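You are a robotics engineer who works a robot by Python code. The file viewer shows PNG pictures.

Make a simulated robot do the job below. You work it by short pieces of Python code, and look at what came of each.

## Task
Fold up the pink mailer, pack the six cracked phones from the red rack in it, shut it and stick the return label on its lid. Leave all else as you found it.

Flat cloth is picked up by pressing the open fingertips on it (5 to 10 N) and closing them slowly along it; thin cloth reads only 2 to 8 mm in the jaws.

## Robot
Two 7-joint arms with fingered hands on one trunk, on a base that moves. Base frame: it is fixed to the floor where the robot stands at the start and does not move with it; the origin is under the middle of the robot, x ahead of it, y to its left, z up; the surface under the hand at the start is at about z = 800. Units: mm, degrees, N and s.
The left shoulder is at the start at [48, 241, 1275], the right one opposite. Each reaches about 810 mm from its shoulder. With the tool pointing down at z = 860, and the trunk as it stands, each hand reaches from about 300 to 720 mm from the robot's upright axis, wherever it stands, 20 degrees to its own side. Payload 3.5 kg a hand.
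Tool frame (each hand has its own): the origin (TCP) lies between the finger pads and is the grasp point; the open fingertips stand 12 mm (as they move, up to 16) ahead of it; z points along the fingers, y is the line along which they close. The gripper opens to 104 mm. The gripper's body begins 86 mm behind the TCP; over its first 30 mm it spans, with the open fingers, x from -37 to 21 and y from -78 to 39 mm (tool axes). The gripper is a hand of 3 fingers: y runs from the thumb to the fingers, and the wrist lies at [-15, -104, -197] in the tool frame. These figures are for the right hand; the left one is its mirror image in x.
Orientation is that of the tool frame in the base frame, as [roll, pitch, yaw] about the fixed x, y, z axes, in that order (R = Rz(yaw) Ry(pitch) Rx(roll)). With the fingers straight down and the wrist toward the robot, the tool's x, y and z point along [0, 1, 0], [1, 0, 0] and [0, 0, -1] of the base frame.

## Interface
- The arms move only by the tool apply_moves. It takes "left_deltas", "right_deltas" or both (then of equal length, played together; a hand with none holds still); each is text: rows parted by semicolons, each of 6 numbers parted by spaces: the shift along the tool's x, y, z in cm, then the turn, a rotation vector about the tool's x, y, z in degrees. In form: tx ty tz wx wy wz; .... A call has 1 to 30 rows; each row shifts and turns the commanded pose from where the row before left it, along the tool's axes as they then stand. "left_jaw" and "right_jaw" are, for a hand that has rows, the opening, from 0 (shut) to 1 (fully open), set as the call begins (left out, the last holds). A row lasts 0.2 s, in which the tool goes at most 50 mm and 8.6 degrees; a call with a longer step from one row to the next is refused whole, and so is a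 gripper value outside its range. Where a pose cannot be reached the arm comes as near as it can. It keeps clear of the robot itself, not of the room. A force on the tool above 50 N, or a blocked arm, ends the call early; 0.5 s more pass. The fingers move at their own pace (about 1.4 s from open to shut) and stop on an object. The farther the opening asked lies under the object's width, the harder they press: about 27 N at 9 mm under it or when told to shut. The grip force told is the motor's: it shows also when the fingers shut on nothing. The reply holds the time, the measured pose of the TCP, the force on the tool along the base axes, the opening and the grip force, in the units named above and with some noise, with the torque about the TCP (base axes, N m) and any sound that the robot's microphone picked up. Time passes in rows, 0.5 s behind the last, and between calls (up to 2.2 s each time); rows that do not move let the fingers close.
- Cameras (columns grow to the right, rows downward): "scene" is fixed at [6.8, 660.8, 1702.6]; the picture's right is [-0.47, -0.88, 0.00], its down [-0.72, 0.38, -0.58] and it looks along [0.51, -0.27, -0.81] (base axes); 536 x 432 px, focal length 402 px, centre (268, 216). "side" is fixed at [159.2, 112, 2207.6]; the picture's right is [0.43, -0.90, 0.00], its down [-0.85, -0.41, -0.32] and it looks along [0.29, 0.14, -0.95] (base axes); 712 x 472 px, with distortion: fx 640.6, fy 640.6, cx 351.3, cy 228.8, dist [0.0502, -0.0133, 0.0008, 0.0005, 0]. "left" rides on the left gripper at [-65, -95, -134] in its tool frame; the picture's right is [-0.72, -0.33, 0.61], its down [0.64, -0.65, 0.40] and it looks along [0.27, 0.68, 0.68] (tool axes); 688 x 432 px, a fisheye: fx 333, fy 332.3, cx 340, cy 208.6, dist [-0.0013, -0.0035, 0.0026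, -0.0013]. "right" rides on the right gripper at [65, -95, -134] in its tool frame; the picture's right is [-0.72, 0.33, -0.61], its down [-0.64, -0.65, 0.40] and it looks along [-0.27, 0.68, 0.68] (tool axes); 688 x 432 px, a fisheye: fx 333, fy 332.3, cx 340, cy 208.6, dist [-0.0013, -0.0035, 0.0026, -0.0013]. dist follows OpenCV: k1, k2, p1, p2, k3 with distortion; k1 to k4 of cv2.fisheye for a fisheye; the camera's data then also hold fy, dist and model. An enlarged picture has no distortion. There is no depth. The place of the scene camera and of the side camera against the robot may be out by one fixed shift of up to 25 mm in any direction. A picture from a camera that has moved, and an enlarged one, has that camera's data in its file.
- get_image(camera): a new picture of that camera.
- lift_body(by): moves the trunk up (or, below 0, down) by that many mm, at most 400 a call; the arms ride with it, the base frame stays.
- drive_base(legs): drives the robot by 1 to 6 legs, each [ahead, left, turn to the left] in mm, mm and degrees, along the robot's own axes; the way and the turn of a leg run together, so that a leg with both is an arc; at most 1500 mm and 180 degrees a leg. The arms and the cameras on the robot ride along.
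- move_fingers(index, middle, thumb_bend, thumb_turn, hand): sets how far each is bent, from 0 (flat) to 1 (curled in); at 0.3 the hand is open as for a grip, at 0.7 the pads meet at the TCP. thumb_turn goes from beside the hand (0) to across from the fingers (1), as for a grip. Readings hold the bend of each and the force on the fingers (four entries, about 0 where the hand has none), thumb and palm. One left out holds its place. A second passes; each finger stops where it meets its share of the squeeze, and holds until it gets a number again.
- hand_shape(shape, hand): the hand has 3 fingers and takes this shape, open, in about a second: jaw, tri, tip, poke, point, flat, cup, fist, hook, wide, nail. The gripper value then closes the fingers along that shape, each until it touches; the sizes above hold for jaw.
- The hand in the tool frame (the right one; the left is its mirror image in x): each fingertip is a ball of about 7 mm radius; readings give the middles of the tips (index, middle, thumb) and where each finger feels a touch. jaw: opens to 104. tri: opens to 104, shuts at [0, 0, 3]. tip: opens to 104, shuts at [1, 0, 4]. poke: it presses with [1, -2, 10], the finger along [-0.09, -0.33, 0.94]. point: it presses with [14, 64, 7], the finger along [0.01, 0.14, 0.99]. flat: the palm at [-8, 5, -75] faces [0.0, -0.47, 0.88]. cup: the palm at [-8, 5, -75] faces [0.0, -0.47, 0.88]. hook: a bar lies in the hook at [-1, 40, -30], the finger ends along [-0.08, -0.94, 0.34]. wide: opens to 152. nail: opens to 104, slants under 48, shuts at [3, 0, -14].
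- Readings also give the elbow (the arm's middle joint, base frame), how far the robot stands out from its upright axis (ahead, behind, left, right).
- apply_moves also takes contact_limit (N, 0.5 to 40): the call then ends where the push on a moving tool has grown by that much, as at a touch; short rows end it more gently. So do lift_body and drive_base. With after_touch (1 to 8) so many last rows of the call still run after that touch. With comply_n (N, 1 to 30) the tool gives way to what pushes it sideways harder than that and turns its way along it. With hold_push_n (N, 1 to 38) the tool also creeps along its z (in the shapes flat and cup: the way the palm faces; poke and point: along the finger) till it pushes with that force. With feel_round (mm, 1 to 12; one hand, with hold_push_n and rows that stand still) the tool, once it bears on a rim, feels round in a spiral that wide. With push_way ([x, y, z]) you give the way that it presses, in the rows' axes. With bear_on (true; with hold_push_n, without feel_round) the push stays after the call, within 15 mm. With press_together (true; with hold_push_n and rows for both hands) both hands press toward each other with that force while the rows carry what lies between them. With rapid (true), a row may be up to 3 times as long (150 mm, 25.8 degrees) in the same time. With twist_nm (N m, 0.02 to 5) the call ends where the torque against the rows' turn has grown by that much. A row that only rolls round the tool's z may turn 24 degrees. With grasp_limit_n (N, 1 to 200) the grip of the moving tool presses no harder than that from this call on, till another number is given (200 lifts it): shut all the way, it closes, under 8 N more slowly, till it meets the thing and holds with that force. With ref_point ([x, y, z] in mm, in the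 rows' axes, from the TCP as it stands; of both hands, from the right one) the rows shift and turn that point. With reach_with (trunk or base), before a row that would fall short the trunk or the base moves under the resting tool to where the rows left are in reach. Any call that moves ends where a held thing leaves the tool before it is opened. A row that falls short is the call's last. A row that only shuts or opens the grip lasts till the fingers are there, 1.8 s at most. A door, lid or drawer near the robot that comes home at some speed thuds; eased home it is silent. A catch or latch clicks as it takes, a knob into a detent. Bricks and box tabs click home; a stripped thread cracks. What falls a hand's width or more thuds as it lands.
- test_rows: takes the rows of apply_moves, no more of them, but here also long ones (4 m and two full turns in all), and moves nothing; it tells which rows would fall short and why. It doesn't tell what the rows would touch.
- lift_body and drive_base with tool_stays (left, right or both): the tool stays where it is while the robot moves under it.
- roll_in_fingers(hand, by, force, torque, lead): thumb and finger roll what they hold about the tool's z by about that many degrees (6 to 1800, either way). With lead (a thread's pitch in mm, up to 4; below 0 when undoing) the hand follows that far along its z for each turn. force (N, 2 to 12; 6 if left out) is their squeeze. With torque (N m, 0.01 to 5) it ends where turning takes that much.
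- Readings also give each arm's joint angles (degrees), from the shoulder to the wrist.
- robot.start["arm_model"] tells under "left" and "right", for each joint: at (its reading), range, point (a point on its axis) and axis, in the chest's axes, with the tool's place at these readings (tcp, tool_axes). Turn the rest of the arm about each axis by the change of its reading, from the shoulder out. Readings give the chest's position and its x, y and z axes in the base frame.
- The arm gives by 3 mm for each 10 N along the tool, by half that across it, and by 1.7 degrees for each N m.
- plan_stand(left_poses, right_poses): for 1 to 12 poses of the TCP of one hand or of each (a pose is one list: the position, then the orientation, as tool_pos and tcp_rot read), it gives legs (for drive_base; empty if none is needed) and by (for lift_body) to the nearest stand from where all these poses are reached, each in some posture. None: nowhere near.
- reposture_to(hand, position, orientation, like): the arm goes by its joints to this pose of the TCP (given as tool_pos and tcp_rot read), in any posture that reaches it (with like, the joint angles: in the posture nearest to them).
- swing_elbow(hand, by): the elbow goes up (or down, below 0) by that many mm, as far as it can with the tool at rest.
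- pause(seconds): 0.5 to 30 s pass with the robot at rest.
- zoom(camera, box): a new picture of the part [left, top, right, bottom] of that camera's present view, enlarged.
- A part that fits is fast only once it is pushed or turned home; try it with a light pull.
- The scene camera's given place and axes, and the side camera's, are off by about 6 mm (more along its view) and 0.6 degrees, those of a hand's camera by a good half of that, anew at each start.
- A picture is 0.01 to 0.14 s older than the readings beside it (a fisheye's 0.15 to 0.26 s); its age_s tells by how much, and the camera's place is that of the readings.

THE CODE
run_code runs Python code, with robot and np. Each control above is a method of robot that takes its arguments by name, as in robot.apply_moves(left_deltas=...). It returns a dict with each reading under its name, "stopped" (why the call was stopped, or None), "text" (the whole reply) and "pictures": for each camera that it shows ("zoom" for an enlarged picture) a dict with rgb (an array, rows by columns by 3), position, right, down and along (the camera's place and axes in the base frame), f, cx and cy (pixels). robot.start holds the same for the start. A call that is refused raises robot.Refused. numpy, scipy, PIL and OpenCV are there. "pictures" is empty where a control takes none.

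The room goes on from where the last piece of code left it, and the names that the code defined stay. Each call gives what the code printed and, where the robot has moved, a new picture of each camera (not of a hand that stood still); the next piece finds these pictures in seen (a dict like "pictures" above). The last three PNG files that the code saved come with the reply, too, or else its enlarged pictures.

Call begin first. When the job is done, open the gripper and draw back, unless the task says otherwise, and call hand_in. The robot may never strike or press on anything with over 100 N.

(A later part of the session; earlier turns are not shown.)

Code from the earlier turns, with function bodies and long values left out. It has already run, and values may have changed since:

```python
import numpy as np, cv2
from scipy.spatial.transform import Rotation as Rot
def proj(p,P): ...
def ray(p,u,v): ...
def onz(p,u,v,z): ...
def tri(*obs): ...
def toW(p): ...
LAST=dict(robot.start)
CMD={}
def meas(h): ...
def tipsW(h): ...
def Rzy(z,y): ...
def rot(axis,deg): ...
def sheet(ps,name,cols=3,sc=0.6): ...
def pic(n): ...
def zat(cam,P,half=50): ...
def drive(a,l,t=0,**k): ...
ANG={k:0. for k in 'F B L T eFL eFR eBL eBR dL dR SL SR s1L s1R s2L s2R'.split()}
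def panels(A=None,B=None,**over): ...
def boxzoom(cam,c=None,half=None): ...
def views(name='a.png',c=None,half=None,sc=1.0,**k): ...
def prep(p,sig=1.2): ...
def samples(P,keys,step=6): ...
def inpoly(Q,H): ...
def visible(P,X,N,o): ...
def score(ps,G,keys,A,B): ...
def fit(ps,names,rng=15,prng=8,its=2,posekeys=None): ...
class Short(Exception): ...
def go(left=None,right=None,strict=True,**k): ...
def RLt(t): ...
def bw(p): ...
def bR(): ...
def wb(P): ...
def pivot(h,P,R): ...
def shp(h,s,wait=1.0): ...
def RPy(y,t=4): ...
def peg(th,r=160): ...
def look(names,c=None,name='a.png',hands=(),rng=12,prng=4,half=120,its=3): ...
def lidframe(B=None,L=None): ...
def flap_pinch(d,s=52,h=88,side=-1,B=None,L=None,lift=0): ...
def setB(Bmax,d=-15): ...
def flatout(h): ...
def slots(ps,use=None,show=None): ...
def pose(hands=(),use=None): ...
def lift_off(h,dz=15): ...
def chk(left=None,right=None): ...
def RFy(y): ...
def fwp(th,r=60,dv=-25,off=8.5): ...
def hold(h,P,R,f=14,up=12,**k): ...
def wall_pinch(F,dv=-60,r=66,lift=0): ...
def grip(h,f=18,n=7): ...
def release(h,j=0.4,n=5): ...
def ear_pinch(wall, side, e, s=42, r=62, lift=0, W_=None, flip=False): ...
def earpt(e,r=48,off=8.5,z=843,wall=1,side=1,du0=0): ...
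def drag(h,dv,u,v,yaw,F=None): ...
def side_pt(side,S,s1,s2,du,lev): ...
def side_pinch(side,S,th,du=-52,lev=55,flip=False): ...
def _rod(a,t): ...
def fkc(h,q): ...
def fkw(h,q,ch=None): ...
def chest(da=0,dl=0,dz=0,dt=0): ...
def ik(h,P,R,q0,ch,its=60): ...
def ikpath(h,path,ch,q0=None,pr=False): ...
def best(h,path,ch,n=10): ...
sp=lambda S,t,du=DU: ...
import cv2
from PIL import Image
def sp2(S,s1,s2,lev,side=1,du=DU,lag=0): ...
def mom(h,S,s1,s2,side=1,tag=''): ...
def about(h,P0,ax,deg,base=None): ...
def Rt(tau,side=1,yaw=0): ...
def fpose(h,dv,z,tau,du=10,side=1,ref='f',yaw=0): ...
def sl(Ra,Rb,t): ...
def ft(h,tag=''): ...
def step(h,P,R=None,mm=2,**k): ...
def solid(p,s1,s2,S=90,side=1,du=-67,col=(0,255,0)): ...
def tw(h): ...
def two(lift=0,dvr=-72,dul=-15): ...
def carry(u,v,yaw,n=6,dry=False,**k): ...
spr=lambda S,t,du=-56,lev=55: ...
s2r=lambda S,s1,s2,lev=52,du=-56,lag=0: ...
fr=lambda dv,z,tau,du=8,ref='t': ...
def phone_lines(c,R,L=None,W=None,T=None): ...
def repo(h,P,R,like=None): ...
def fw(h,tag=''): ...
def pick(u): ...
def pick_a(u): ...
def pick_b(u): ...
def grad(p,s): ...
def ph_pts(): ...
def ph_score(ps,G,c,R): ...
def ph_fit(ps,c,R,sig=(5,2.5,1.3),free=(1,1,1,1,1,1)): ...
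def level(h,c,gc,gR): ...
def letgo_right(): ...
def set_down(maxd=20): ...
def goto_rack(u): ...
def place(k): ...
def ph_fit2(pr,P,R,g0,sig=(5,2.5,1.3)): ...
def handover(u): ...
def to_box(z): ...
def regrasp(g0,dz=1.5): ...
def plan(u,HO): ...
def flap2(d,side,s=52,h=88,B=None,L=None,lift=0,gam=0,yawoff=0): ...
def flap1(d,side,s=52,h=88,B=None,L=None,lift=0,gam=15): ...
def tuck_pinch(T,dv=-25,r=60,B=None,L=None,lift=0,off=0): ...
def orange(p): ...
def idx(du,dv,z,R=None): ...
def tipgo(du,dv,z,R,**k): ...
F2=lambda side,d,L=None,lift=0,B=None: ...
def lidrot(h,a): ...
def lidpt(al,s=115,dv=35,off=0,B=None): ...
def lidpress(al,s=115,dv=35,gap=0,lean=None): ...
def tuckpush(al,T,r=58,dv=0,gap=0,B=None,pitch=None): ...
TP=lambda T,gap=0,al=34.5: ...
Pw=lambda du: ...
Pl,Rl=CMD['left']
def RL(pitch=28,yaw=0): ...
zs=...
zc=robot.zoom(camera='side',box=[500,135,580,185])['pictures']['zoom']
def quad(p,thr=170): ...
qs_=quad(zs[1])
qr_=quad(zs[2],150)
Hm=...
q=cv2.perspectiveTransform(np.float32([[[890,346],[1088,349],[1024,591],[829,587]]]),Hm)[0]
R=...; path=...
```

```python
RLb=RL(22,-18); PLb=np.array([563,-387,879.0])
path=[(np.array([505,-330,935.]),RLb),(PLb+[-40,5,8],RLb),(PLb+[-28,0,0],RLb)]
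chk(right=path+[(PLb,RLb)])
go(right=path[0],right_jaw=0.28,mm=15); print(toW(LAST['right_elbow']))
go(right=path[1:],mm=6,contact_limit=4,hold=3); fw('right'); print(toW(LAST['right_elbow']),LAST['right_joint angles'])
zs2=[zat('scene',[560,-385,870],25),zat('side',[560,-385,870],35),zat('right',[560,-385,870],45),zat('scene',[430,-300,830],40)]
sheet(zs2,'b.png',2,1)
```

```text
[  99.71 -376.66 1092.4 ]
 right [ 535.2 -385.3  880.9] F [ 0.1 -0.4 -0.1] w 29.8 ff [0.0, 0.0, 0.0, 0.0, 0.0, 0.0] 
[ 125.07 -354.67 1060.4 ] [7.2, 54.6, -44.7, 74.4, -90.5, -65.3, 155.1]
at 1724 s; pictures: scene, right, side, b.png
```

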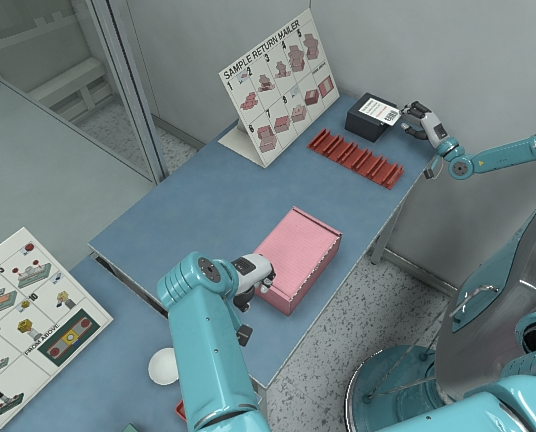

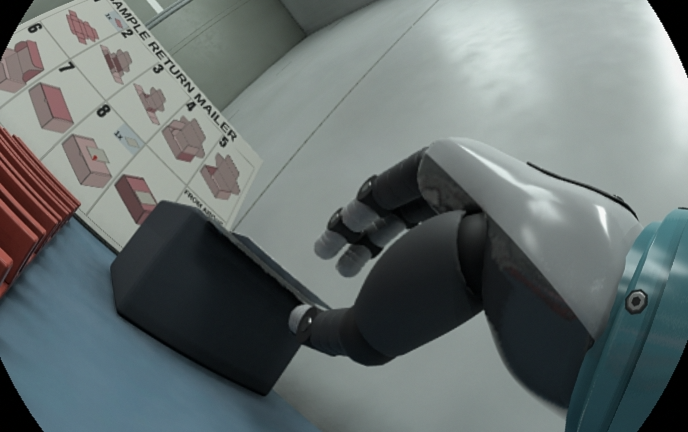

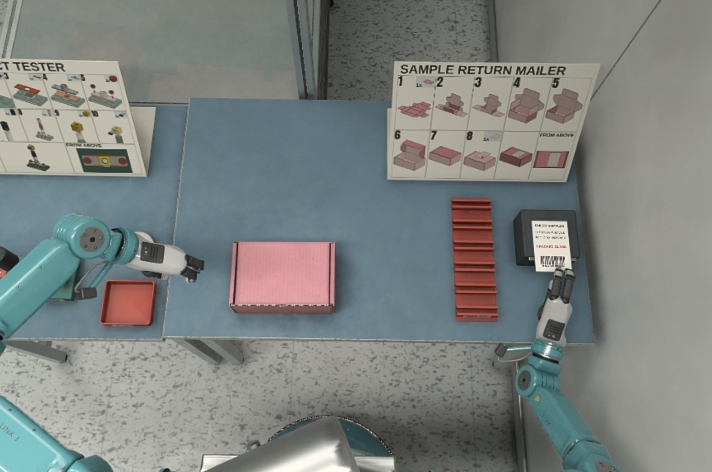

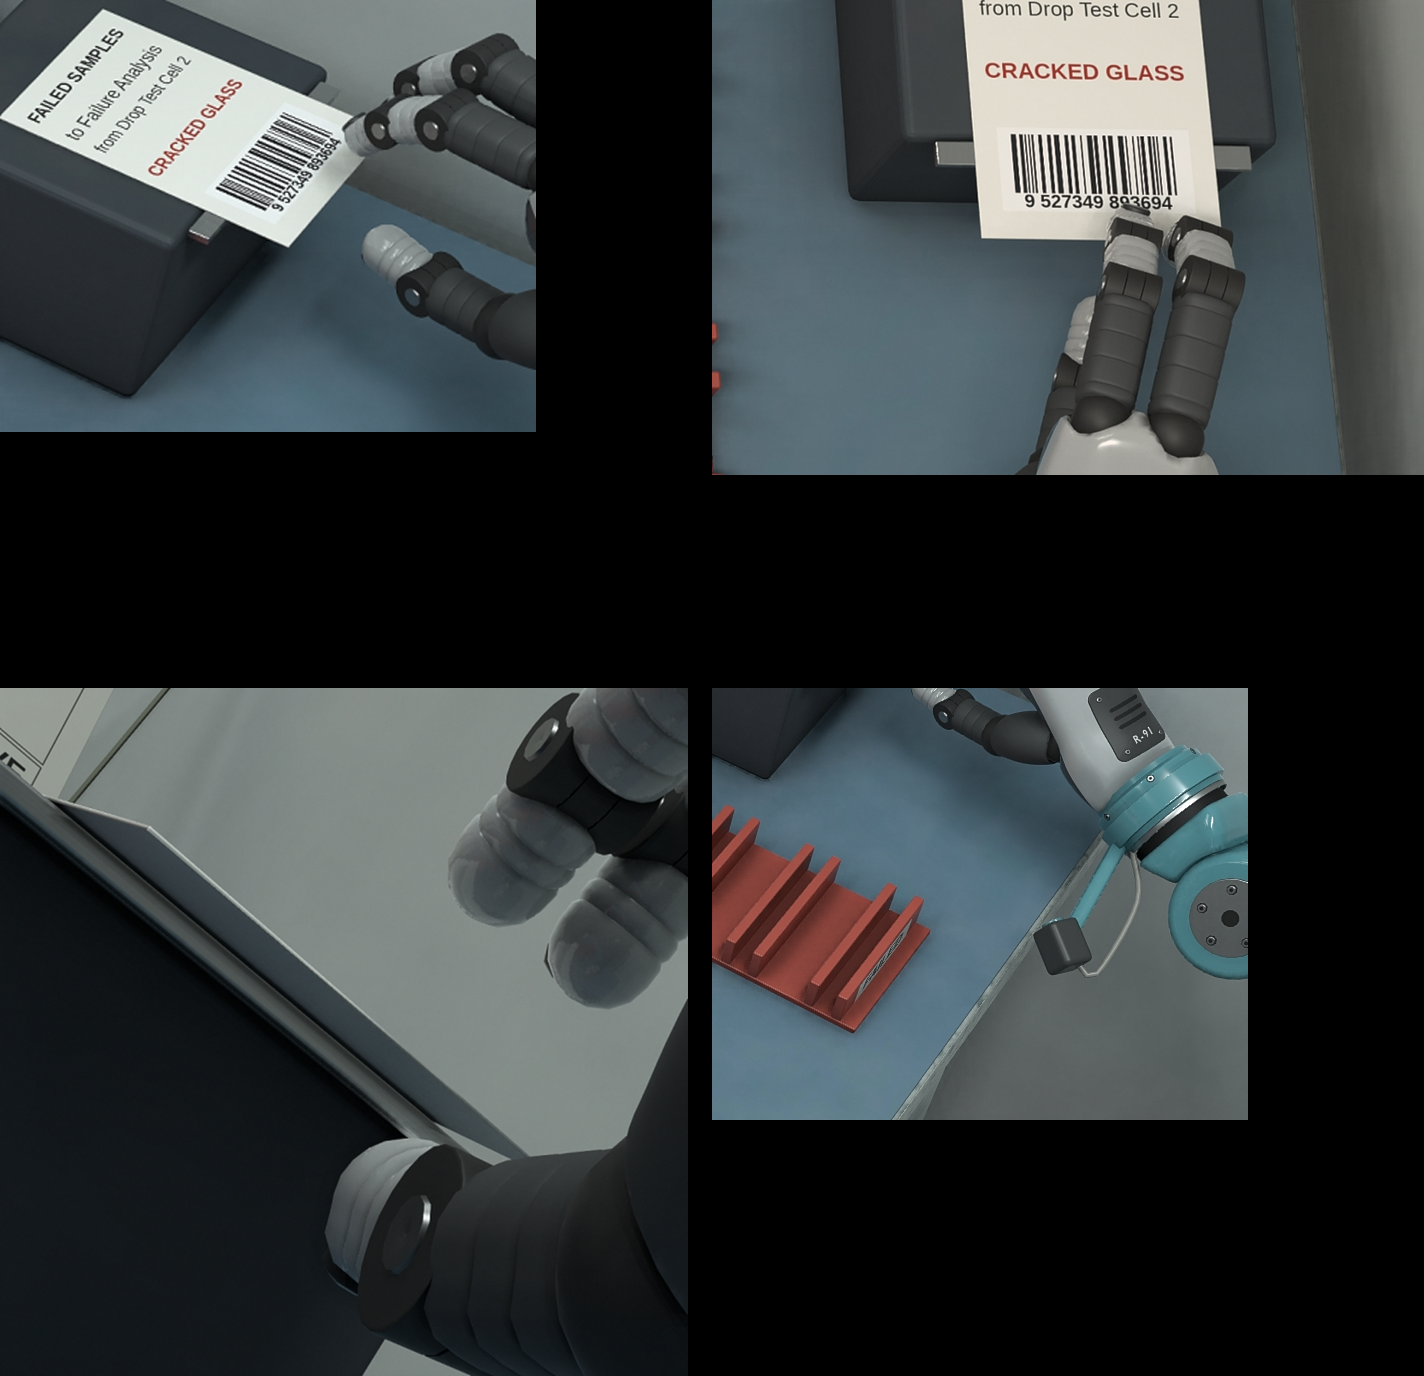

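```python
print(proj(zs2[2],np.array([[553.5,-349,876.5],[553.5,-349,878.5],[553.5,-425,876.5]])))
print(tri((zs2[2],150,138),(zs2[0],289,247),(zs2[1],981-712,238)))
go(right=(PLb,RLb),mm=4,contact_limit=3,hold=3); fw('right'); print(tipsW('right'))
zs2=[zat('scene',[560,-385,870],25),zat('side',[560,-385,870],35),zat('right',[560,-385,870],40),zat('scene',[430,-300,830],40)]
sheet(zs2,'b.png',2,1)
```

```text
[[163.77 166.93]
 [175.25 152.53]
 [542.32 496.96]]
(array([ 553.58, -346.86,  878.02]), [1.1765310366754644, 0.8561996235968995, 1.2600205341337662])
 right [ 563.6 -388.   879.3] F [-0.2 -0.1 -0.3] w 29.8 ff [0.0, 0.0, 0.0, 0.0, 0.0, 0.0] 
[[ 576.19 -385.42  899.07]
 [ 571.8  -402.71  898.52]
 [ 557.54 -386.69  856.79]]
at 1726 s; pictures: scene, right, side, b.png
```

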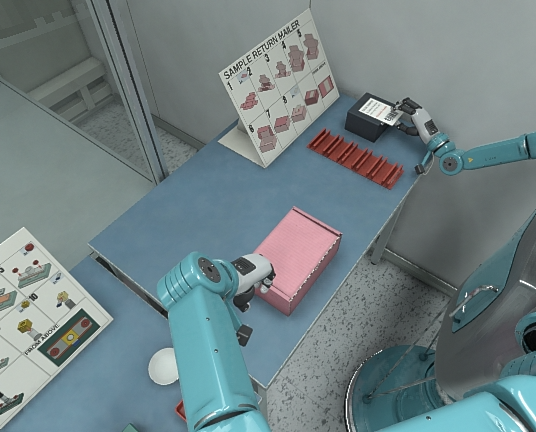

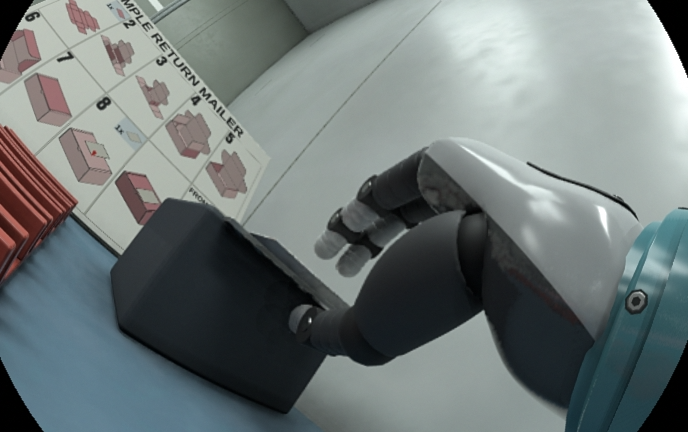

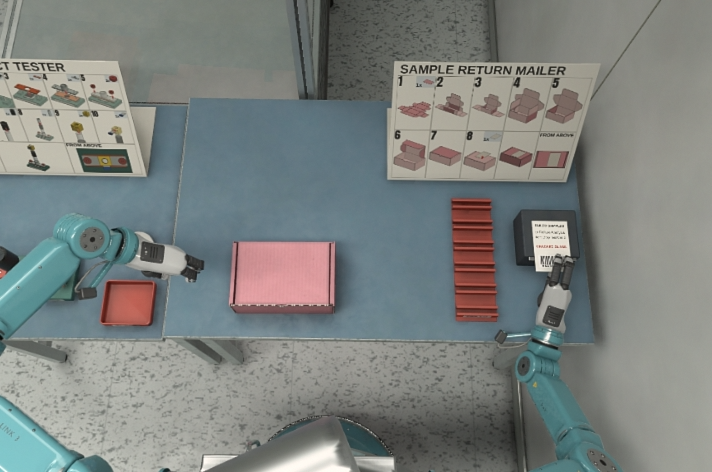

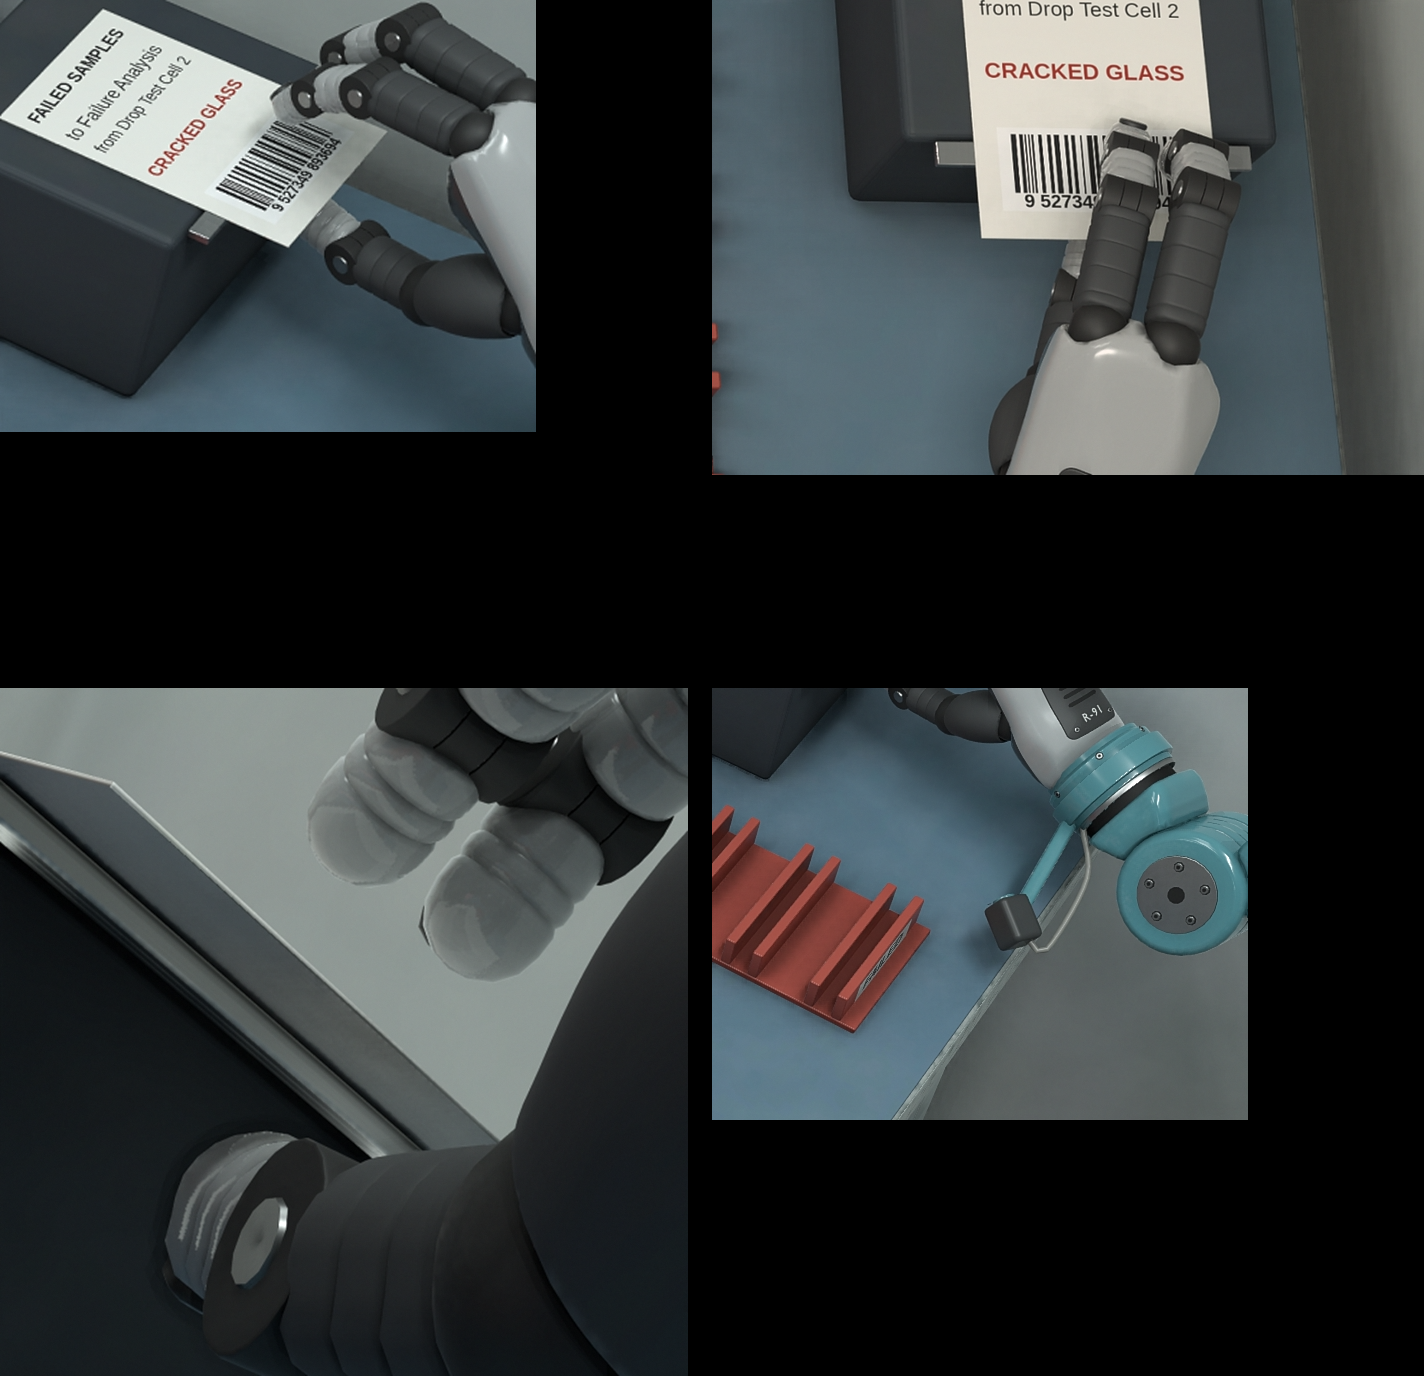

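```python
go(right=(PLb+[0.5,0,0.5],RLb),right_jaw=0.1,grasp_limit_n=12,hold=3,auto=False); fw('right')
grip('right',12,6); fw('right'); print(LAST['right_touch'],tipsW('right'),LAST.get('heard'))
zs2=[zat('scene',[600,-385,870],30),zat('side',[600,-385,870],45),zat('right',[560,-385,870],40)]
sheet(zs2,'b.png',2,1)
```

```text
right [ 563.5 -388.1  879.4] F [-0.   0.1  0.1] w 8.9 ff [0.0, 0.1, 0.0, 0.0, 0.0, 0.1] 
grip right 0.0 [6.9, 3.7, 0.1, 0.0, 9.9, 0.1]
 right [ 563.5 -388.   879.6] F [ 1.1  0.2 -0.1] w 0.0 ff [6.9, 3.7, 0.1, 0.0, 9.9, 0.1] 
[[4.8, 2.4, 4.9], [-11.1, 0.8, 4.5], [-0.1, -0.8, -0.4]] [[ 570.69 -385.13  883.7 ]
 [ 565.95 -400.31  882.89]
 [ 564.59 -388.2   873.36]] click, click
at 1730 s; pictures: scene, right, side, b.png
```

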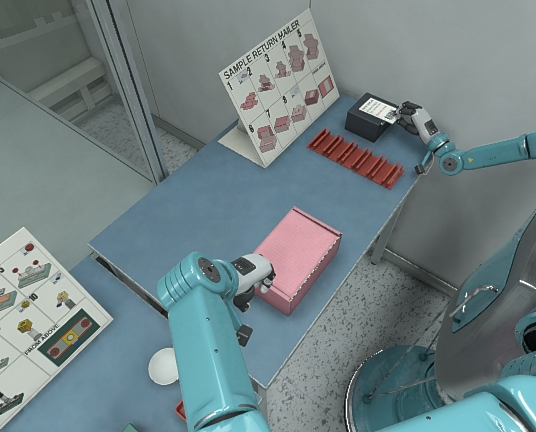

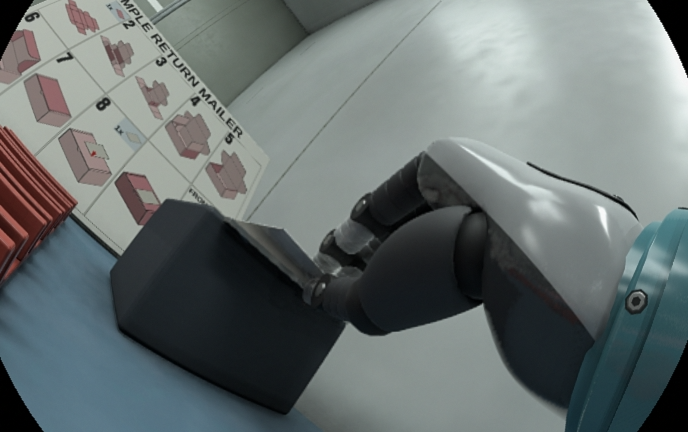

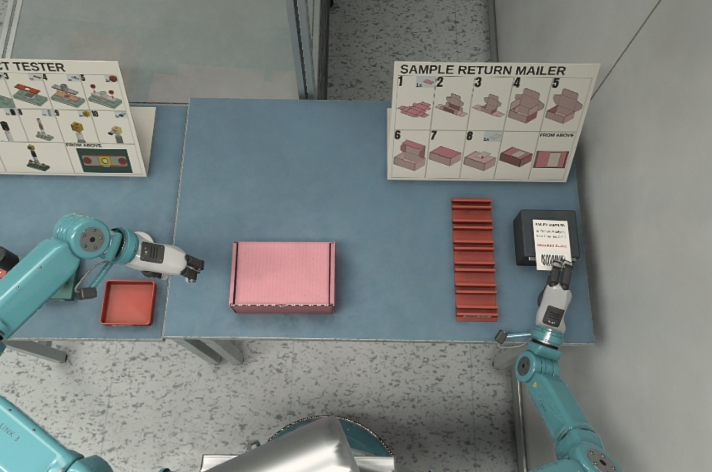

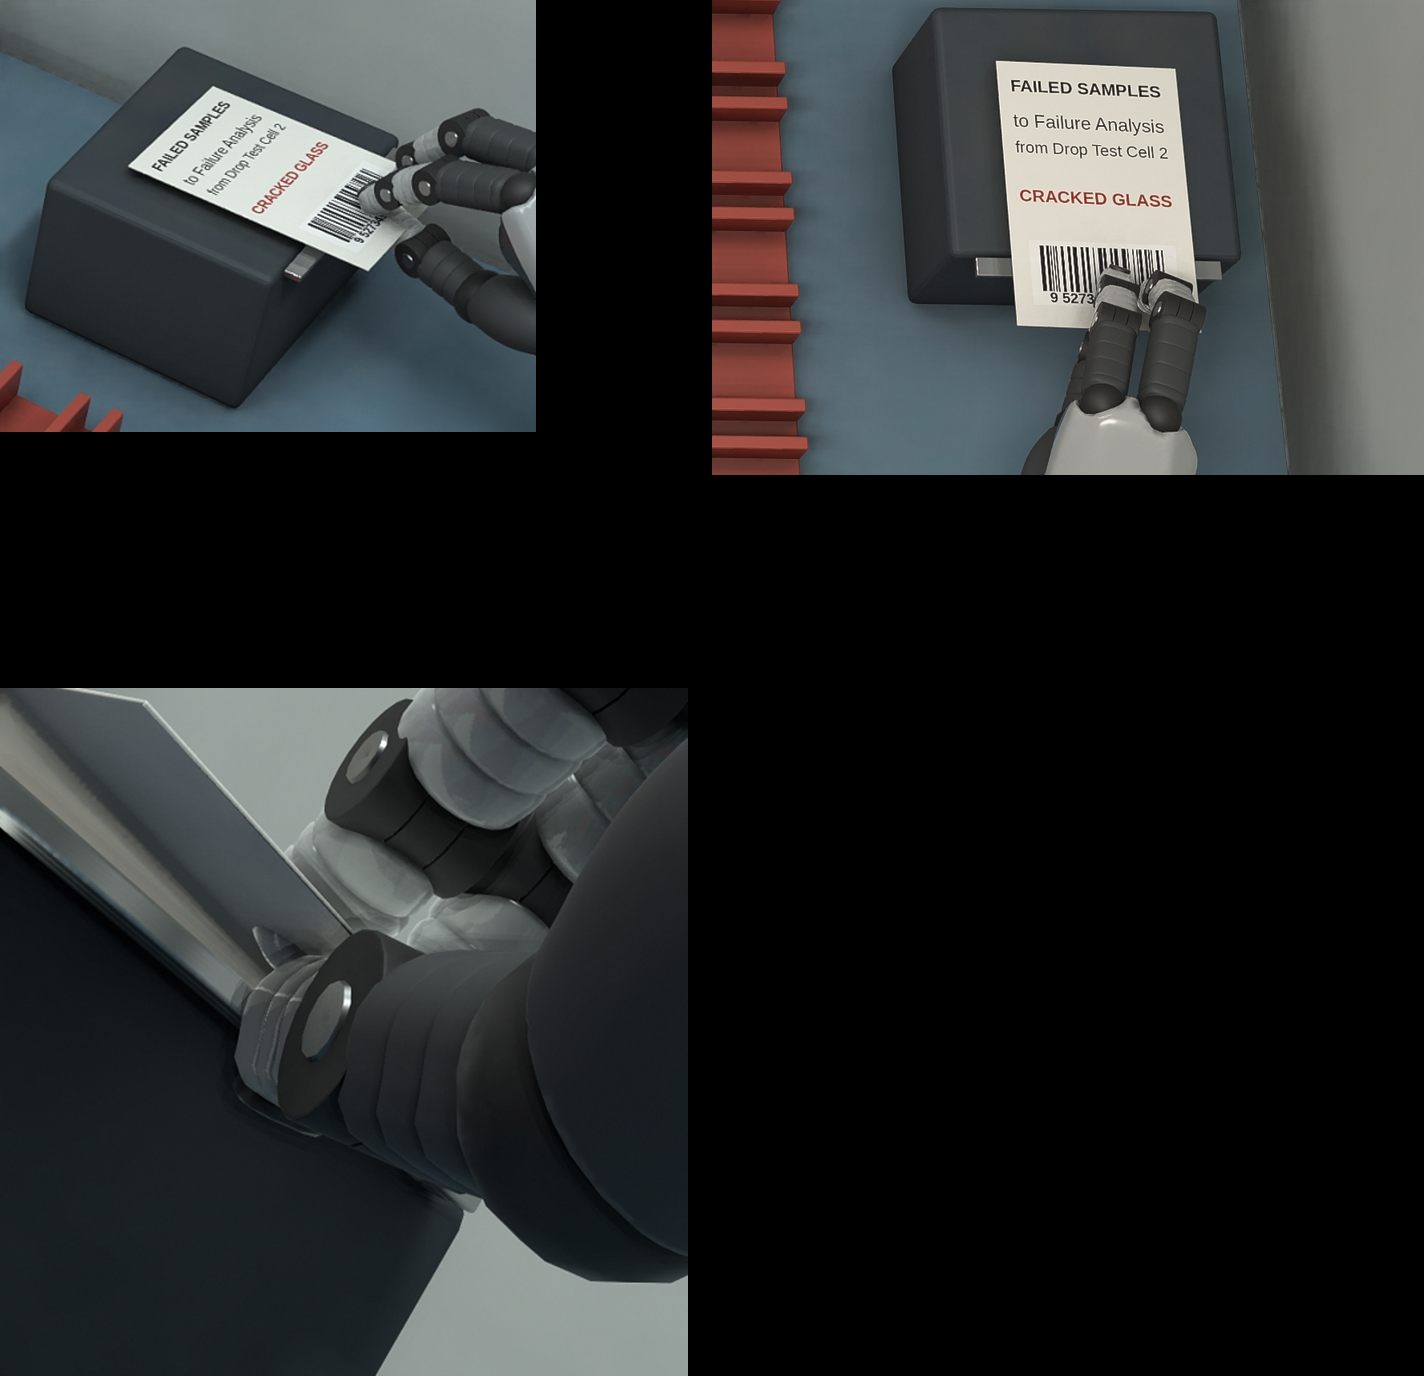

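```python
P,R=CMD['right']
r=go(right=[(P+[-3,0,12],R),(P+[-8,0,35],R),(P+[-20,10,75],R)],mm=5,hold=3,auto=False); fw('right'); print(LAST['right_touch'],'heard' in r['text'])
zs2=[zat('scene',[590,-375,940],30),zat('side',[590,-375,940],45),pic('right')]
sheet(zs2,'b.png',2,1)
```

```text
right [ 542.9 -377.5  954.2] F [0.1 0.  0.5] w 0.0 ff [6.5, 4.0, 0.0, 0.0, 10.5, 0.0] 
[[4.6, 0.6, 2.9], [-9.6, 0.7, 2.8], [-0.7, 2.3, 3.7]] False
at 1734 s; pictures: scene, right, side, b.png
```

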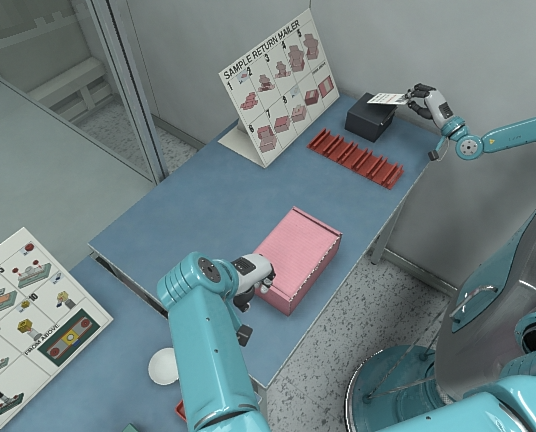

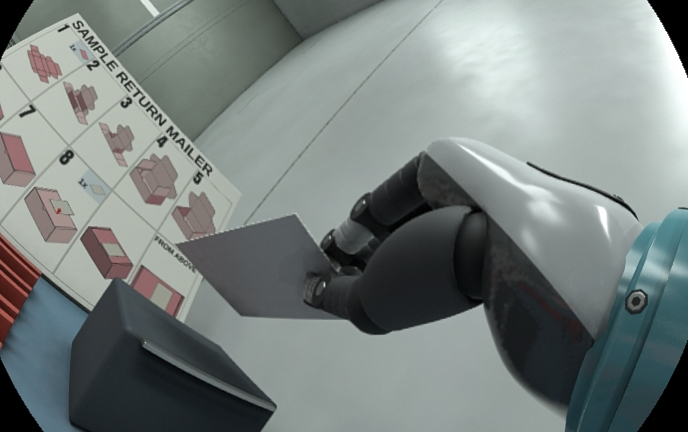

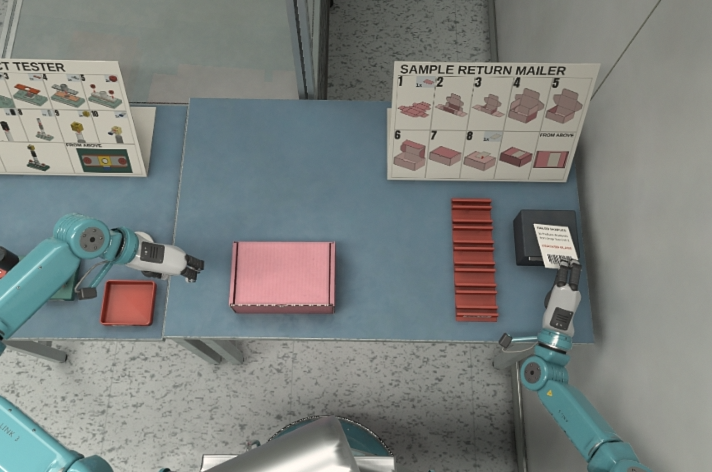

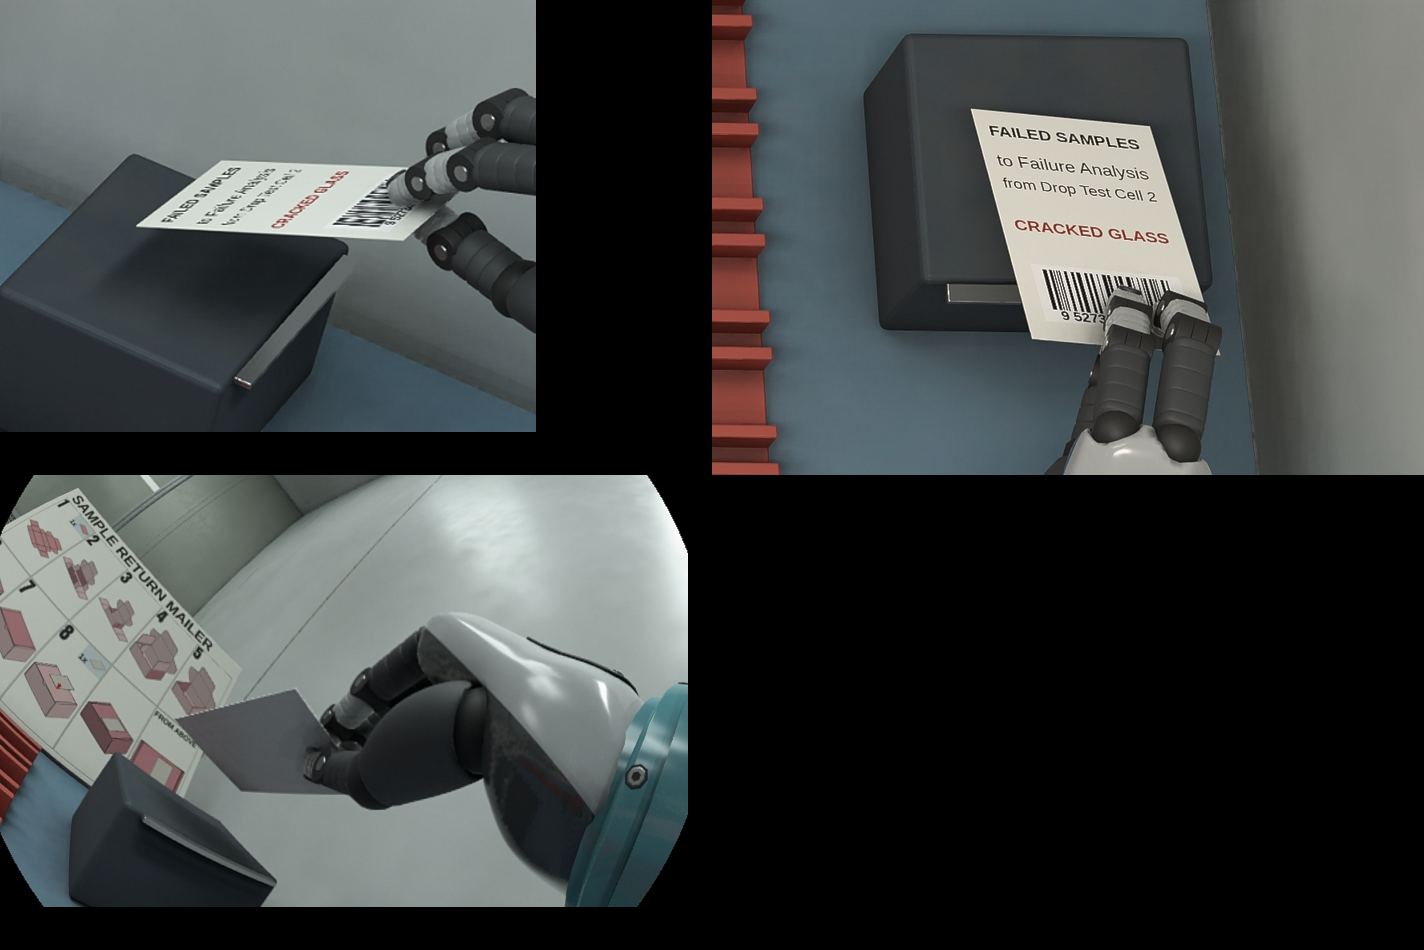

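```python
from scipy.optimize import least_squares
LC=np.array([[58,38,0],[58,-38,0],[-58,38,0],[-58,-38,0.]])  # FL FR NL NR
def labfit(obs,P0,R0):
    def res(x):
        Rl=Rot.from_rotvec(x[3:]).as_matrix()@R0; Cw=P0+x[:3]+LC@Rl.T; out=[]
        for p,i,u,v in obs:
            d=ray(p,u,v); out+=list(np.cross(Cw[i]-np.asarray(p['position']),d/np.linalg.norm(d)))
        return out
    s=least_squares(res,np.zeros(6)); return P0+s.x[:3],Rot.from_rotvec(s.x[3:]).as_matrix()@R0,np.abs(s.fun).max()
obs=[(zs2[0],0,137,226),(zs2[0],1,221,161),(zs2[0],2,404,240),(zs2[1],0,259,109),(zs2[1],1,438,126),(zs2[1],2,319,339),(zs2[1],3,508,354),(zs2[2],0,175,243),(zs2[2],2,298,214),(zs2[2],1,240,315)]
Pl_,Rl_,e=labfit(obs,np.array([585,-378,935.]),rot('v',24)); print(Pl_,Rl_,e)
Pt,Rt_=meas('right'); LP=Rt_.T@(Pl_-Pt); LR=Rt_.T@Rl_; print(LP,LR,'TCP in label',Rl_.T@(Pt-Pl_))
def labpose(pitch,du_far=59,dv=-20,zfar=886,yaw=0):
    Rl=bR()@rot('z',yaw)@rot('v',pitch); far=bw([du_far,dv,zfar]); c=far-Rl[:,0]*58
    Rt=Rl@LR.T; return (c-Rt@LP,Rt)
for p in (15,18):
    P,R=labpose(p); print(p,wb(P),R[:,2],R[:,1])
    for q in ([0,-15,3],[0,-25,-10],[0,-31,-21],[0,-45,-50],[21,-78,-86],[65,-95,-134],[-15,-104,-197]): print('   ',q,wb(P+R@np.array(q)).round(0))
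for da,dl in ((0,85),(0,150),(-40,150),(0,220)):
    E,M,qs=ikpath('right',[labpose(22,zfar=930),labpose(15),(labpose(15)[0]+[-40,0,-10],labpose(15)[1])],chest(da,dl)); pts=fkw('right',qs[1],chest(da,dl))[2]; print(da,dl,round(E,1),round(M),qs[1].round(0),pts[3].round(0))
```

```text
[ 589.35 -375.41  942.62] [[ 0.93  0.03  0.37]
 [ 0.03  0.99 -0.15]
 [-0.37  0.15  0.92]] 2.420251129913801
[16.3   5.43 44.68] [[ 0.32  0.95 -0.03]
 [-0.02  0.04  1.  ]
 [ 0.95 -0.32  0.03]] TCP in label [-47.42  -1.57  -6.38]
15 [-44.48 -21.57 907.12] [ 0.93 -0.31 -0.21] [0.24 0.04 0.97]
    [0, -15, 3] [-45. -23. 892.]
    [0, -25, -10] [-60. -19. 885.]
    [0, -31, -21] [-71. -16. 882.]
    [0, -45, -50] [-101.   -8.  874.]
    [21, -78, -86] [-136.   22.  847.]
    [65, -95, -134] [-172.   78.  836.]
    [-15, -104, -197] [-256.   22.  850.]
18 [-43.23 -21.57 912.51] [ 0.92 -0.31 -0.26] [0.29 0.04 0.96]
    [0, -15, 3] [-45. -23. 897.]
    [0, -25, -10] [-60. -19. 891.]
    [0, -31, -21] [-71. -16. 888.]
    [0, -45, -50] [-102.   -8.  883.]
    [21, -78, -86] [-138.   22.  858.]
    [65, -95, -134] [-174.   78.  848.]
    [-15, -104, -197] [-257.   22.  867.]
0 85 0.0 24 [  15.    1.  -67.   71. -107.  -86.  102.] [165. -16. 953.]
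0 150 0.0 30 [  11.   12.  -62.   82. -108.  -81.  104.] [145.  -5. 951.]
-40 150 0.0 32 [  17.   10.  -62.   76. -104.  -80.  106.] [135.   4. 956.]
0 220 0.0 33 [   7.   21.  -56.   89. -107.  -78.  109.] [126.  12. 960.]
at 1734 s; pictures: none, as the robot has not moved
```

```python
P,R=CMD['right']
Ph,Rh=labpose(17,zfar=925); print(Ph)
go(right=[(P+[-10,60,25],R),(np.array([510,-150,975.]),sl(R,Rh,0.5))],mm=12,auto=False)
drive(0,100); fw('right')
path=[(np.array([500,60,970.]),Rh),(Ph,Rh)]
chk(right=path+[labpose(15),(labpose(15)[0]+[-40,0,-10],labpose(15)[1])])
go(right=path,mm=12,hold=3,auto=False); fw('right'); print(LAST['right_touch'],LAST['right_joint angles'])
def lpress(du,dv,z,lean=0):
    R=bR()@rot('v',lean)@Rzy([0,0,-1],[0,-1,0]); return (bw([du,dv,z+11.3]),R)
path=[lpress(45,150,985),lpress(50,40,985)]
chk(left=path+[lpress(45,-20,885)]); go(left=path,left_jaw=0.0,grasp_limit_n=10,hold=3,auto=False)
c=bw([0,-20,930])
zs3=[zat('scene',c,45),zat('side',c,55),pic('right'),pic('left')]
sheet(zs3,'b.png',2,1)
```

```text
[497.81 173.32 949.72]
base [ 50.43 223.34] -0.2 None
 right [510.3 -48.8 974.6] F [-0.6  0.5 -0.1] w 0.0 ff [6.3, 3.8, 0.1, 0.1, 10.1, 0.0] 
 right [496.4 173.2 950.7] F [ 0.1 -0.   0.4] w 0.0 ff [6.3, 3.7, 0.0, 0.1, 9.9, 0.0] 
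[[5.1, 0.7, 2.8], [-10.3, -0.4, 2.6], [-0.2, 0.4, 2.9]] [12.5, 7.0, -64.0, 88.3, -104.5, -79.4, 92.2]
at 1751 s; pictures: scene, right, left, side, b.png
```

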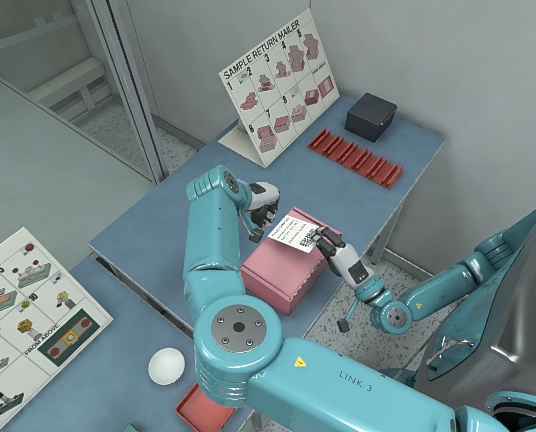

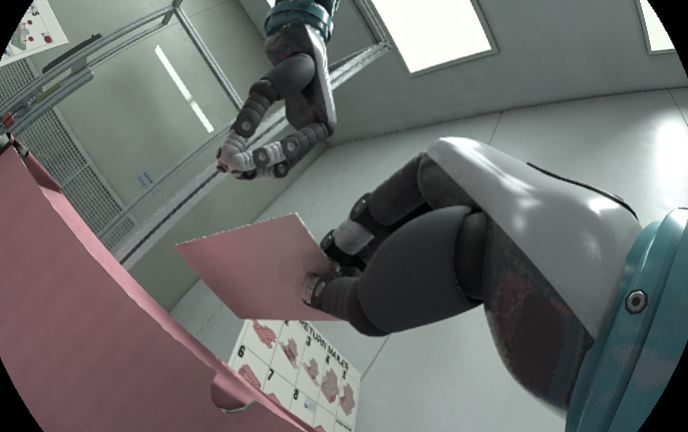

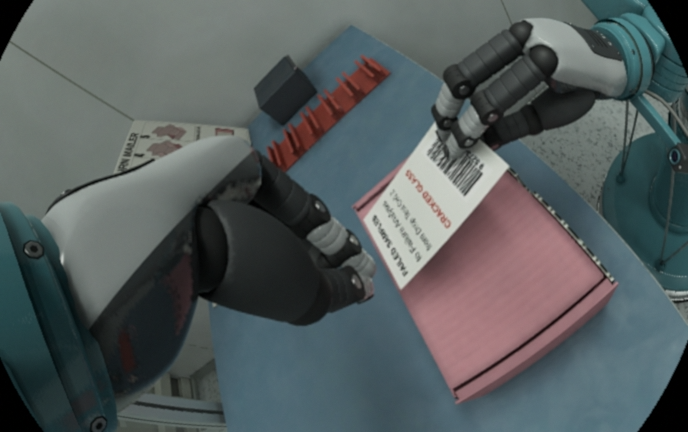

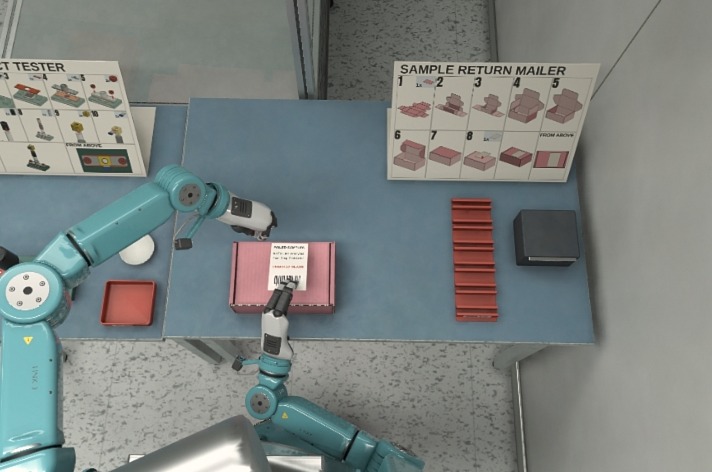

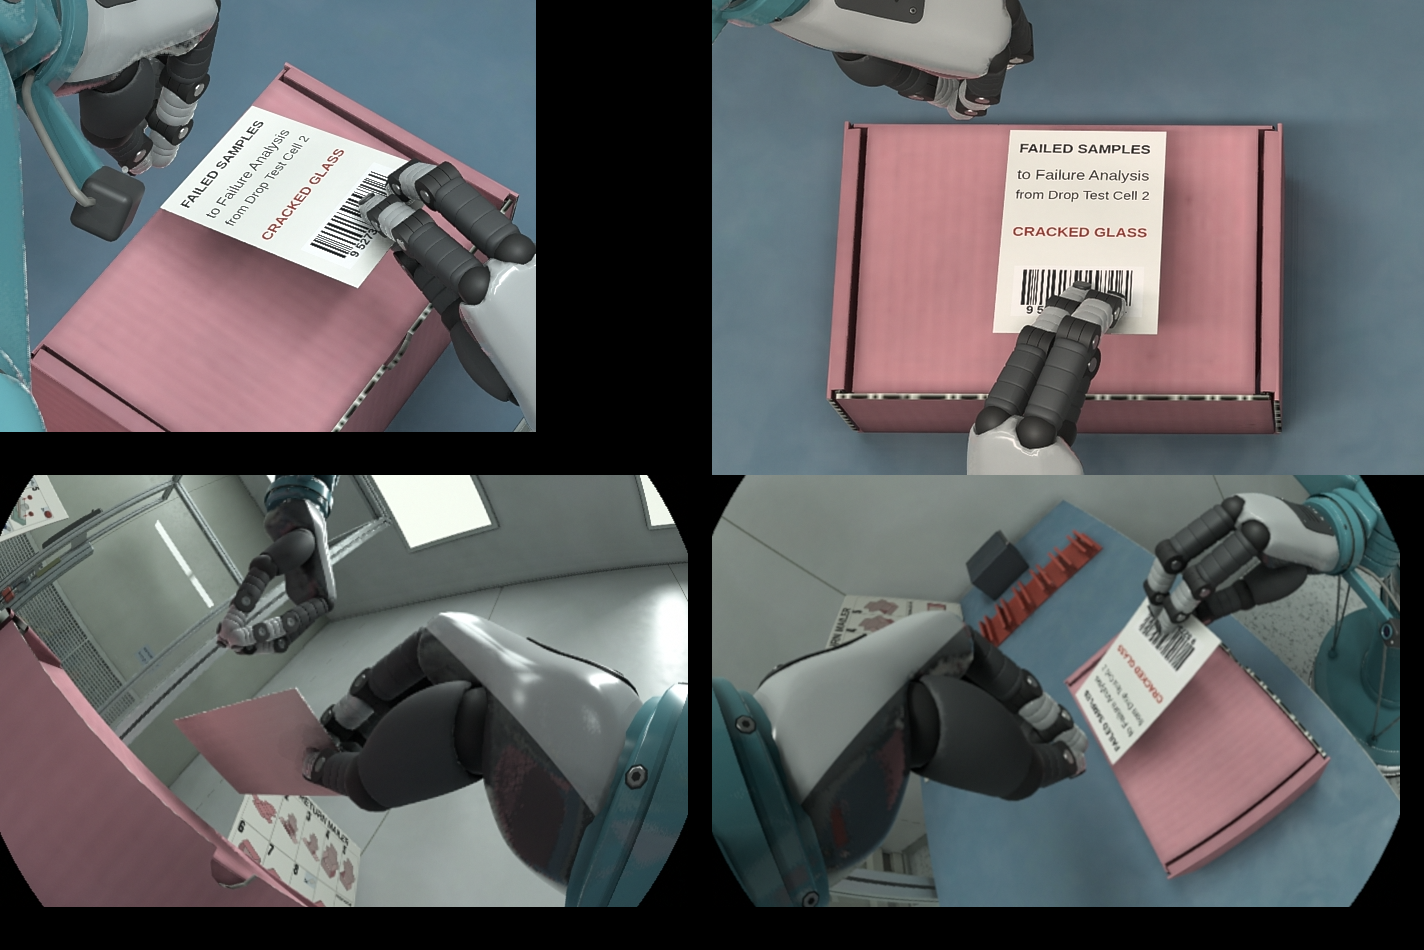

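```python
obs=[(zs3[0],0,161,208),(zs3[0],1,253,106),(zs3[0],2,358,288),(zs3[1],0,298,130),(zs3[1],1,454,132),(zs3[1],2,281,333),(zs3[1],3,445,334),(zs3[2],0,175,244),(zs3[2],2,297,213),(zs3[2],1,238,318),(zs3[3],0,401,290),(zs3[3],1,363,220),(zs3[3],2,509,166)]
Pl_,Rl_,e=labfit(obs,bw([0,-20,940]),rot('v',17)); print(wb(Pl_),Rl_,e)
print(np.array([wb(x) for x in Pl_+LC@Rl_.T]).round(1))
Pt,Rt_=meas('right'); LP=Rt_.T@(Pl_-Pt); LR=Rt_.T@Rl_; print(LP,'TCP in label',Rl_.T@(Pt-Pl_))
# box top corners in side zoom
for q in ((134,123),(569,123),(568,394),(116,393)): print(wb(onz(zs3[1],q[0],q[1],886)).round(1))
for q in ((300,125),(300,393)): print('lid edge',wb(onz(zs3[1],q[0],q[1],885)).round(1))
for p in (14,16):
    P,R=labpose(p); print(p,wb(P))
    for q in ([0,-15,3],[0,-25,-10],[0,-31,-21],[0,-45,-50]): print('   ',q,wb(P+R@np.array(q)).round(0))
```

```text
[ -0.73 -17.33 939.11] [[ 0.96 -0.01  0.29]
 [ 0.01  1.   -0.02]
 [-0.29  0.02  0.96]] 2.561821347697858
[[ 54.8  20.9 923.1]
 [ 54.7 -55.  921.2]
 [-56.1  20.4 957. ]
 [-56.3 -55.6 955.1]]
[18.58  1.05 42.03] TCP in label [-45.73  -4.25  -1.73]
[ 69.5 108.7 886. ]
[  70.3 -111.4  886. ]
[ -69.  -112.5  886. ]
[-69.3 108.8 886. ]
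lid edge [ 69.1  24.8 885. ]
lid edge [-68.8  18.8 885. ]
14 [-42.07 -24.25 909.42]
    [0, -15, 3] [-43. -26. 894.]
    [0, -25, -10] [-57. -23. 887.]
    [0, -31, -21] [-68. -20. 883.]
    [0, -45, -50] [-98. -11. 875.]
16 [-41.19 -24.25 912.93]
    [0, -15, 3] [-42. -26. 898.]
    [0, -25, -10] [-57. -23. 891.]
    [0, -31, -21] [-68. -20. 888.]
    [0, -45, -50] [-99. -11. 881.]
at 1751 s; pictures: none, as the robot has not moved
```

```python
dev=CMD['right'][0]-meas('right')[0]; print(dev)
P,R=labpose(16,du_far=59.5,dv=-21.5,zfar=893)
go(right=(P+dev,R),mm=4,contact_limit=2,hold=3,auto=False); fw('right'); dev=CMD['right'][0]-meas('right')[0]; print(dev)
P,R=labpose(16,du_far=59.5,dv=-21.5,zfar=887)
go(right=(P+dev,R),mm=2,contact_limit=2,hold=3,auto=False); fw('right'); print(P,LAST['right_touch'])
c=bw([0,-20,900])
zs3=[zat('scene',c,40),zat('side',c,50),zat('right',bw([-60,-20,895]),45),zat('left',bw([50,-20,888]),50)]
sheet(zs3,'b.png',2,1)
```

```text
[ 1.31  0.21 -0.98]
 right [502.  169.  919.7] F [-0.1 -0.3 -0.9] w 0.0 ff [6.1, 3.4, 0.0, 0.0, 9.6, 0.1] 
[ 0.14  0.35 -0.75]
 right [500.5 169.6 914. ] F [ 0.1  0.5 -0.3] w 0.0 ff [6.3, 3.3, 0.0, 0.1, 9.7, 0.1] 
[500.83 169.16 913.93] [[5.5, 0.9, 3.2], [-10.1, -1.0, 2.8], [0.5, 0.3, 2.8]]
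at 1761 s; pictures: scene, right, side, b.png
```

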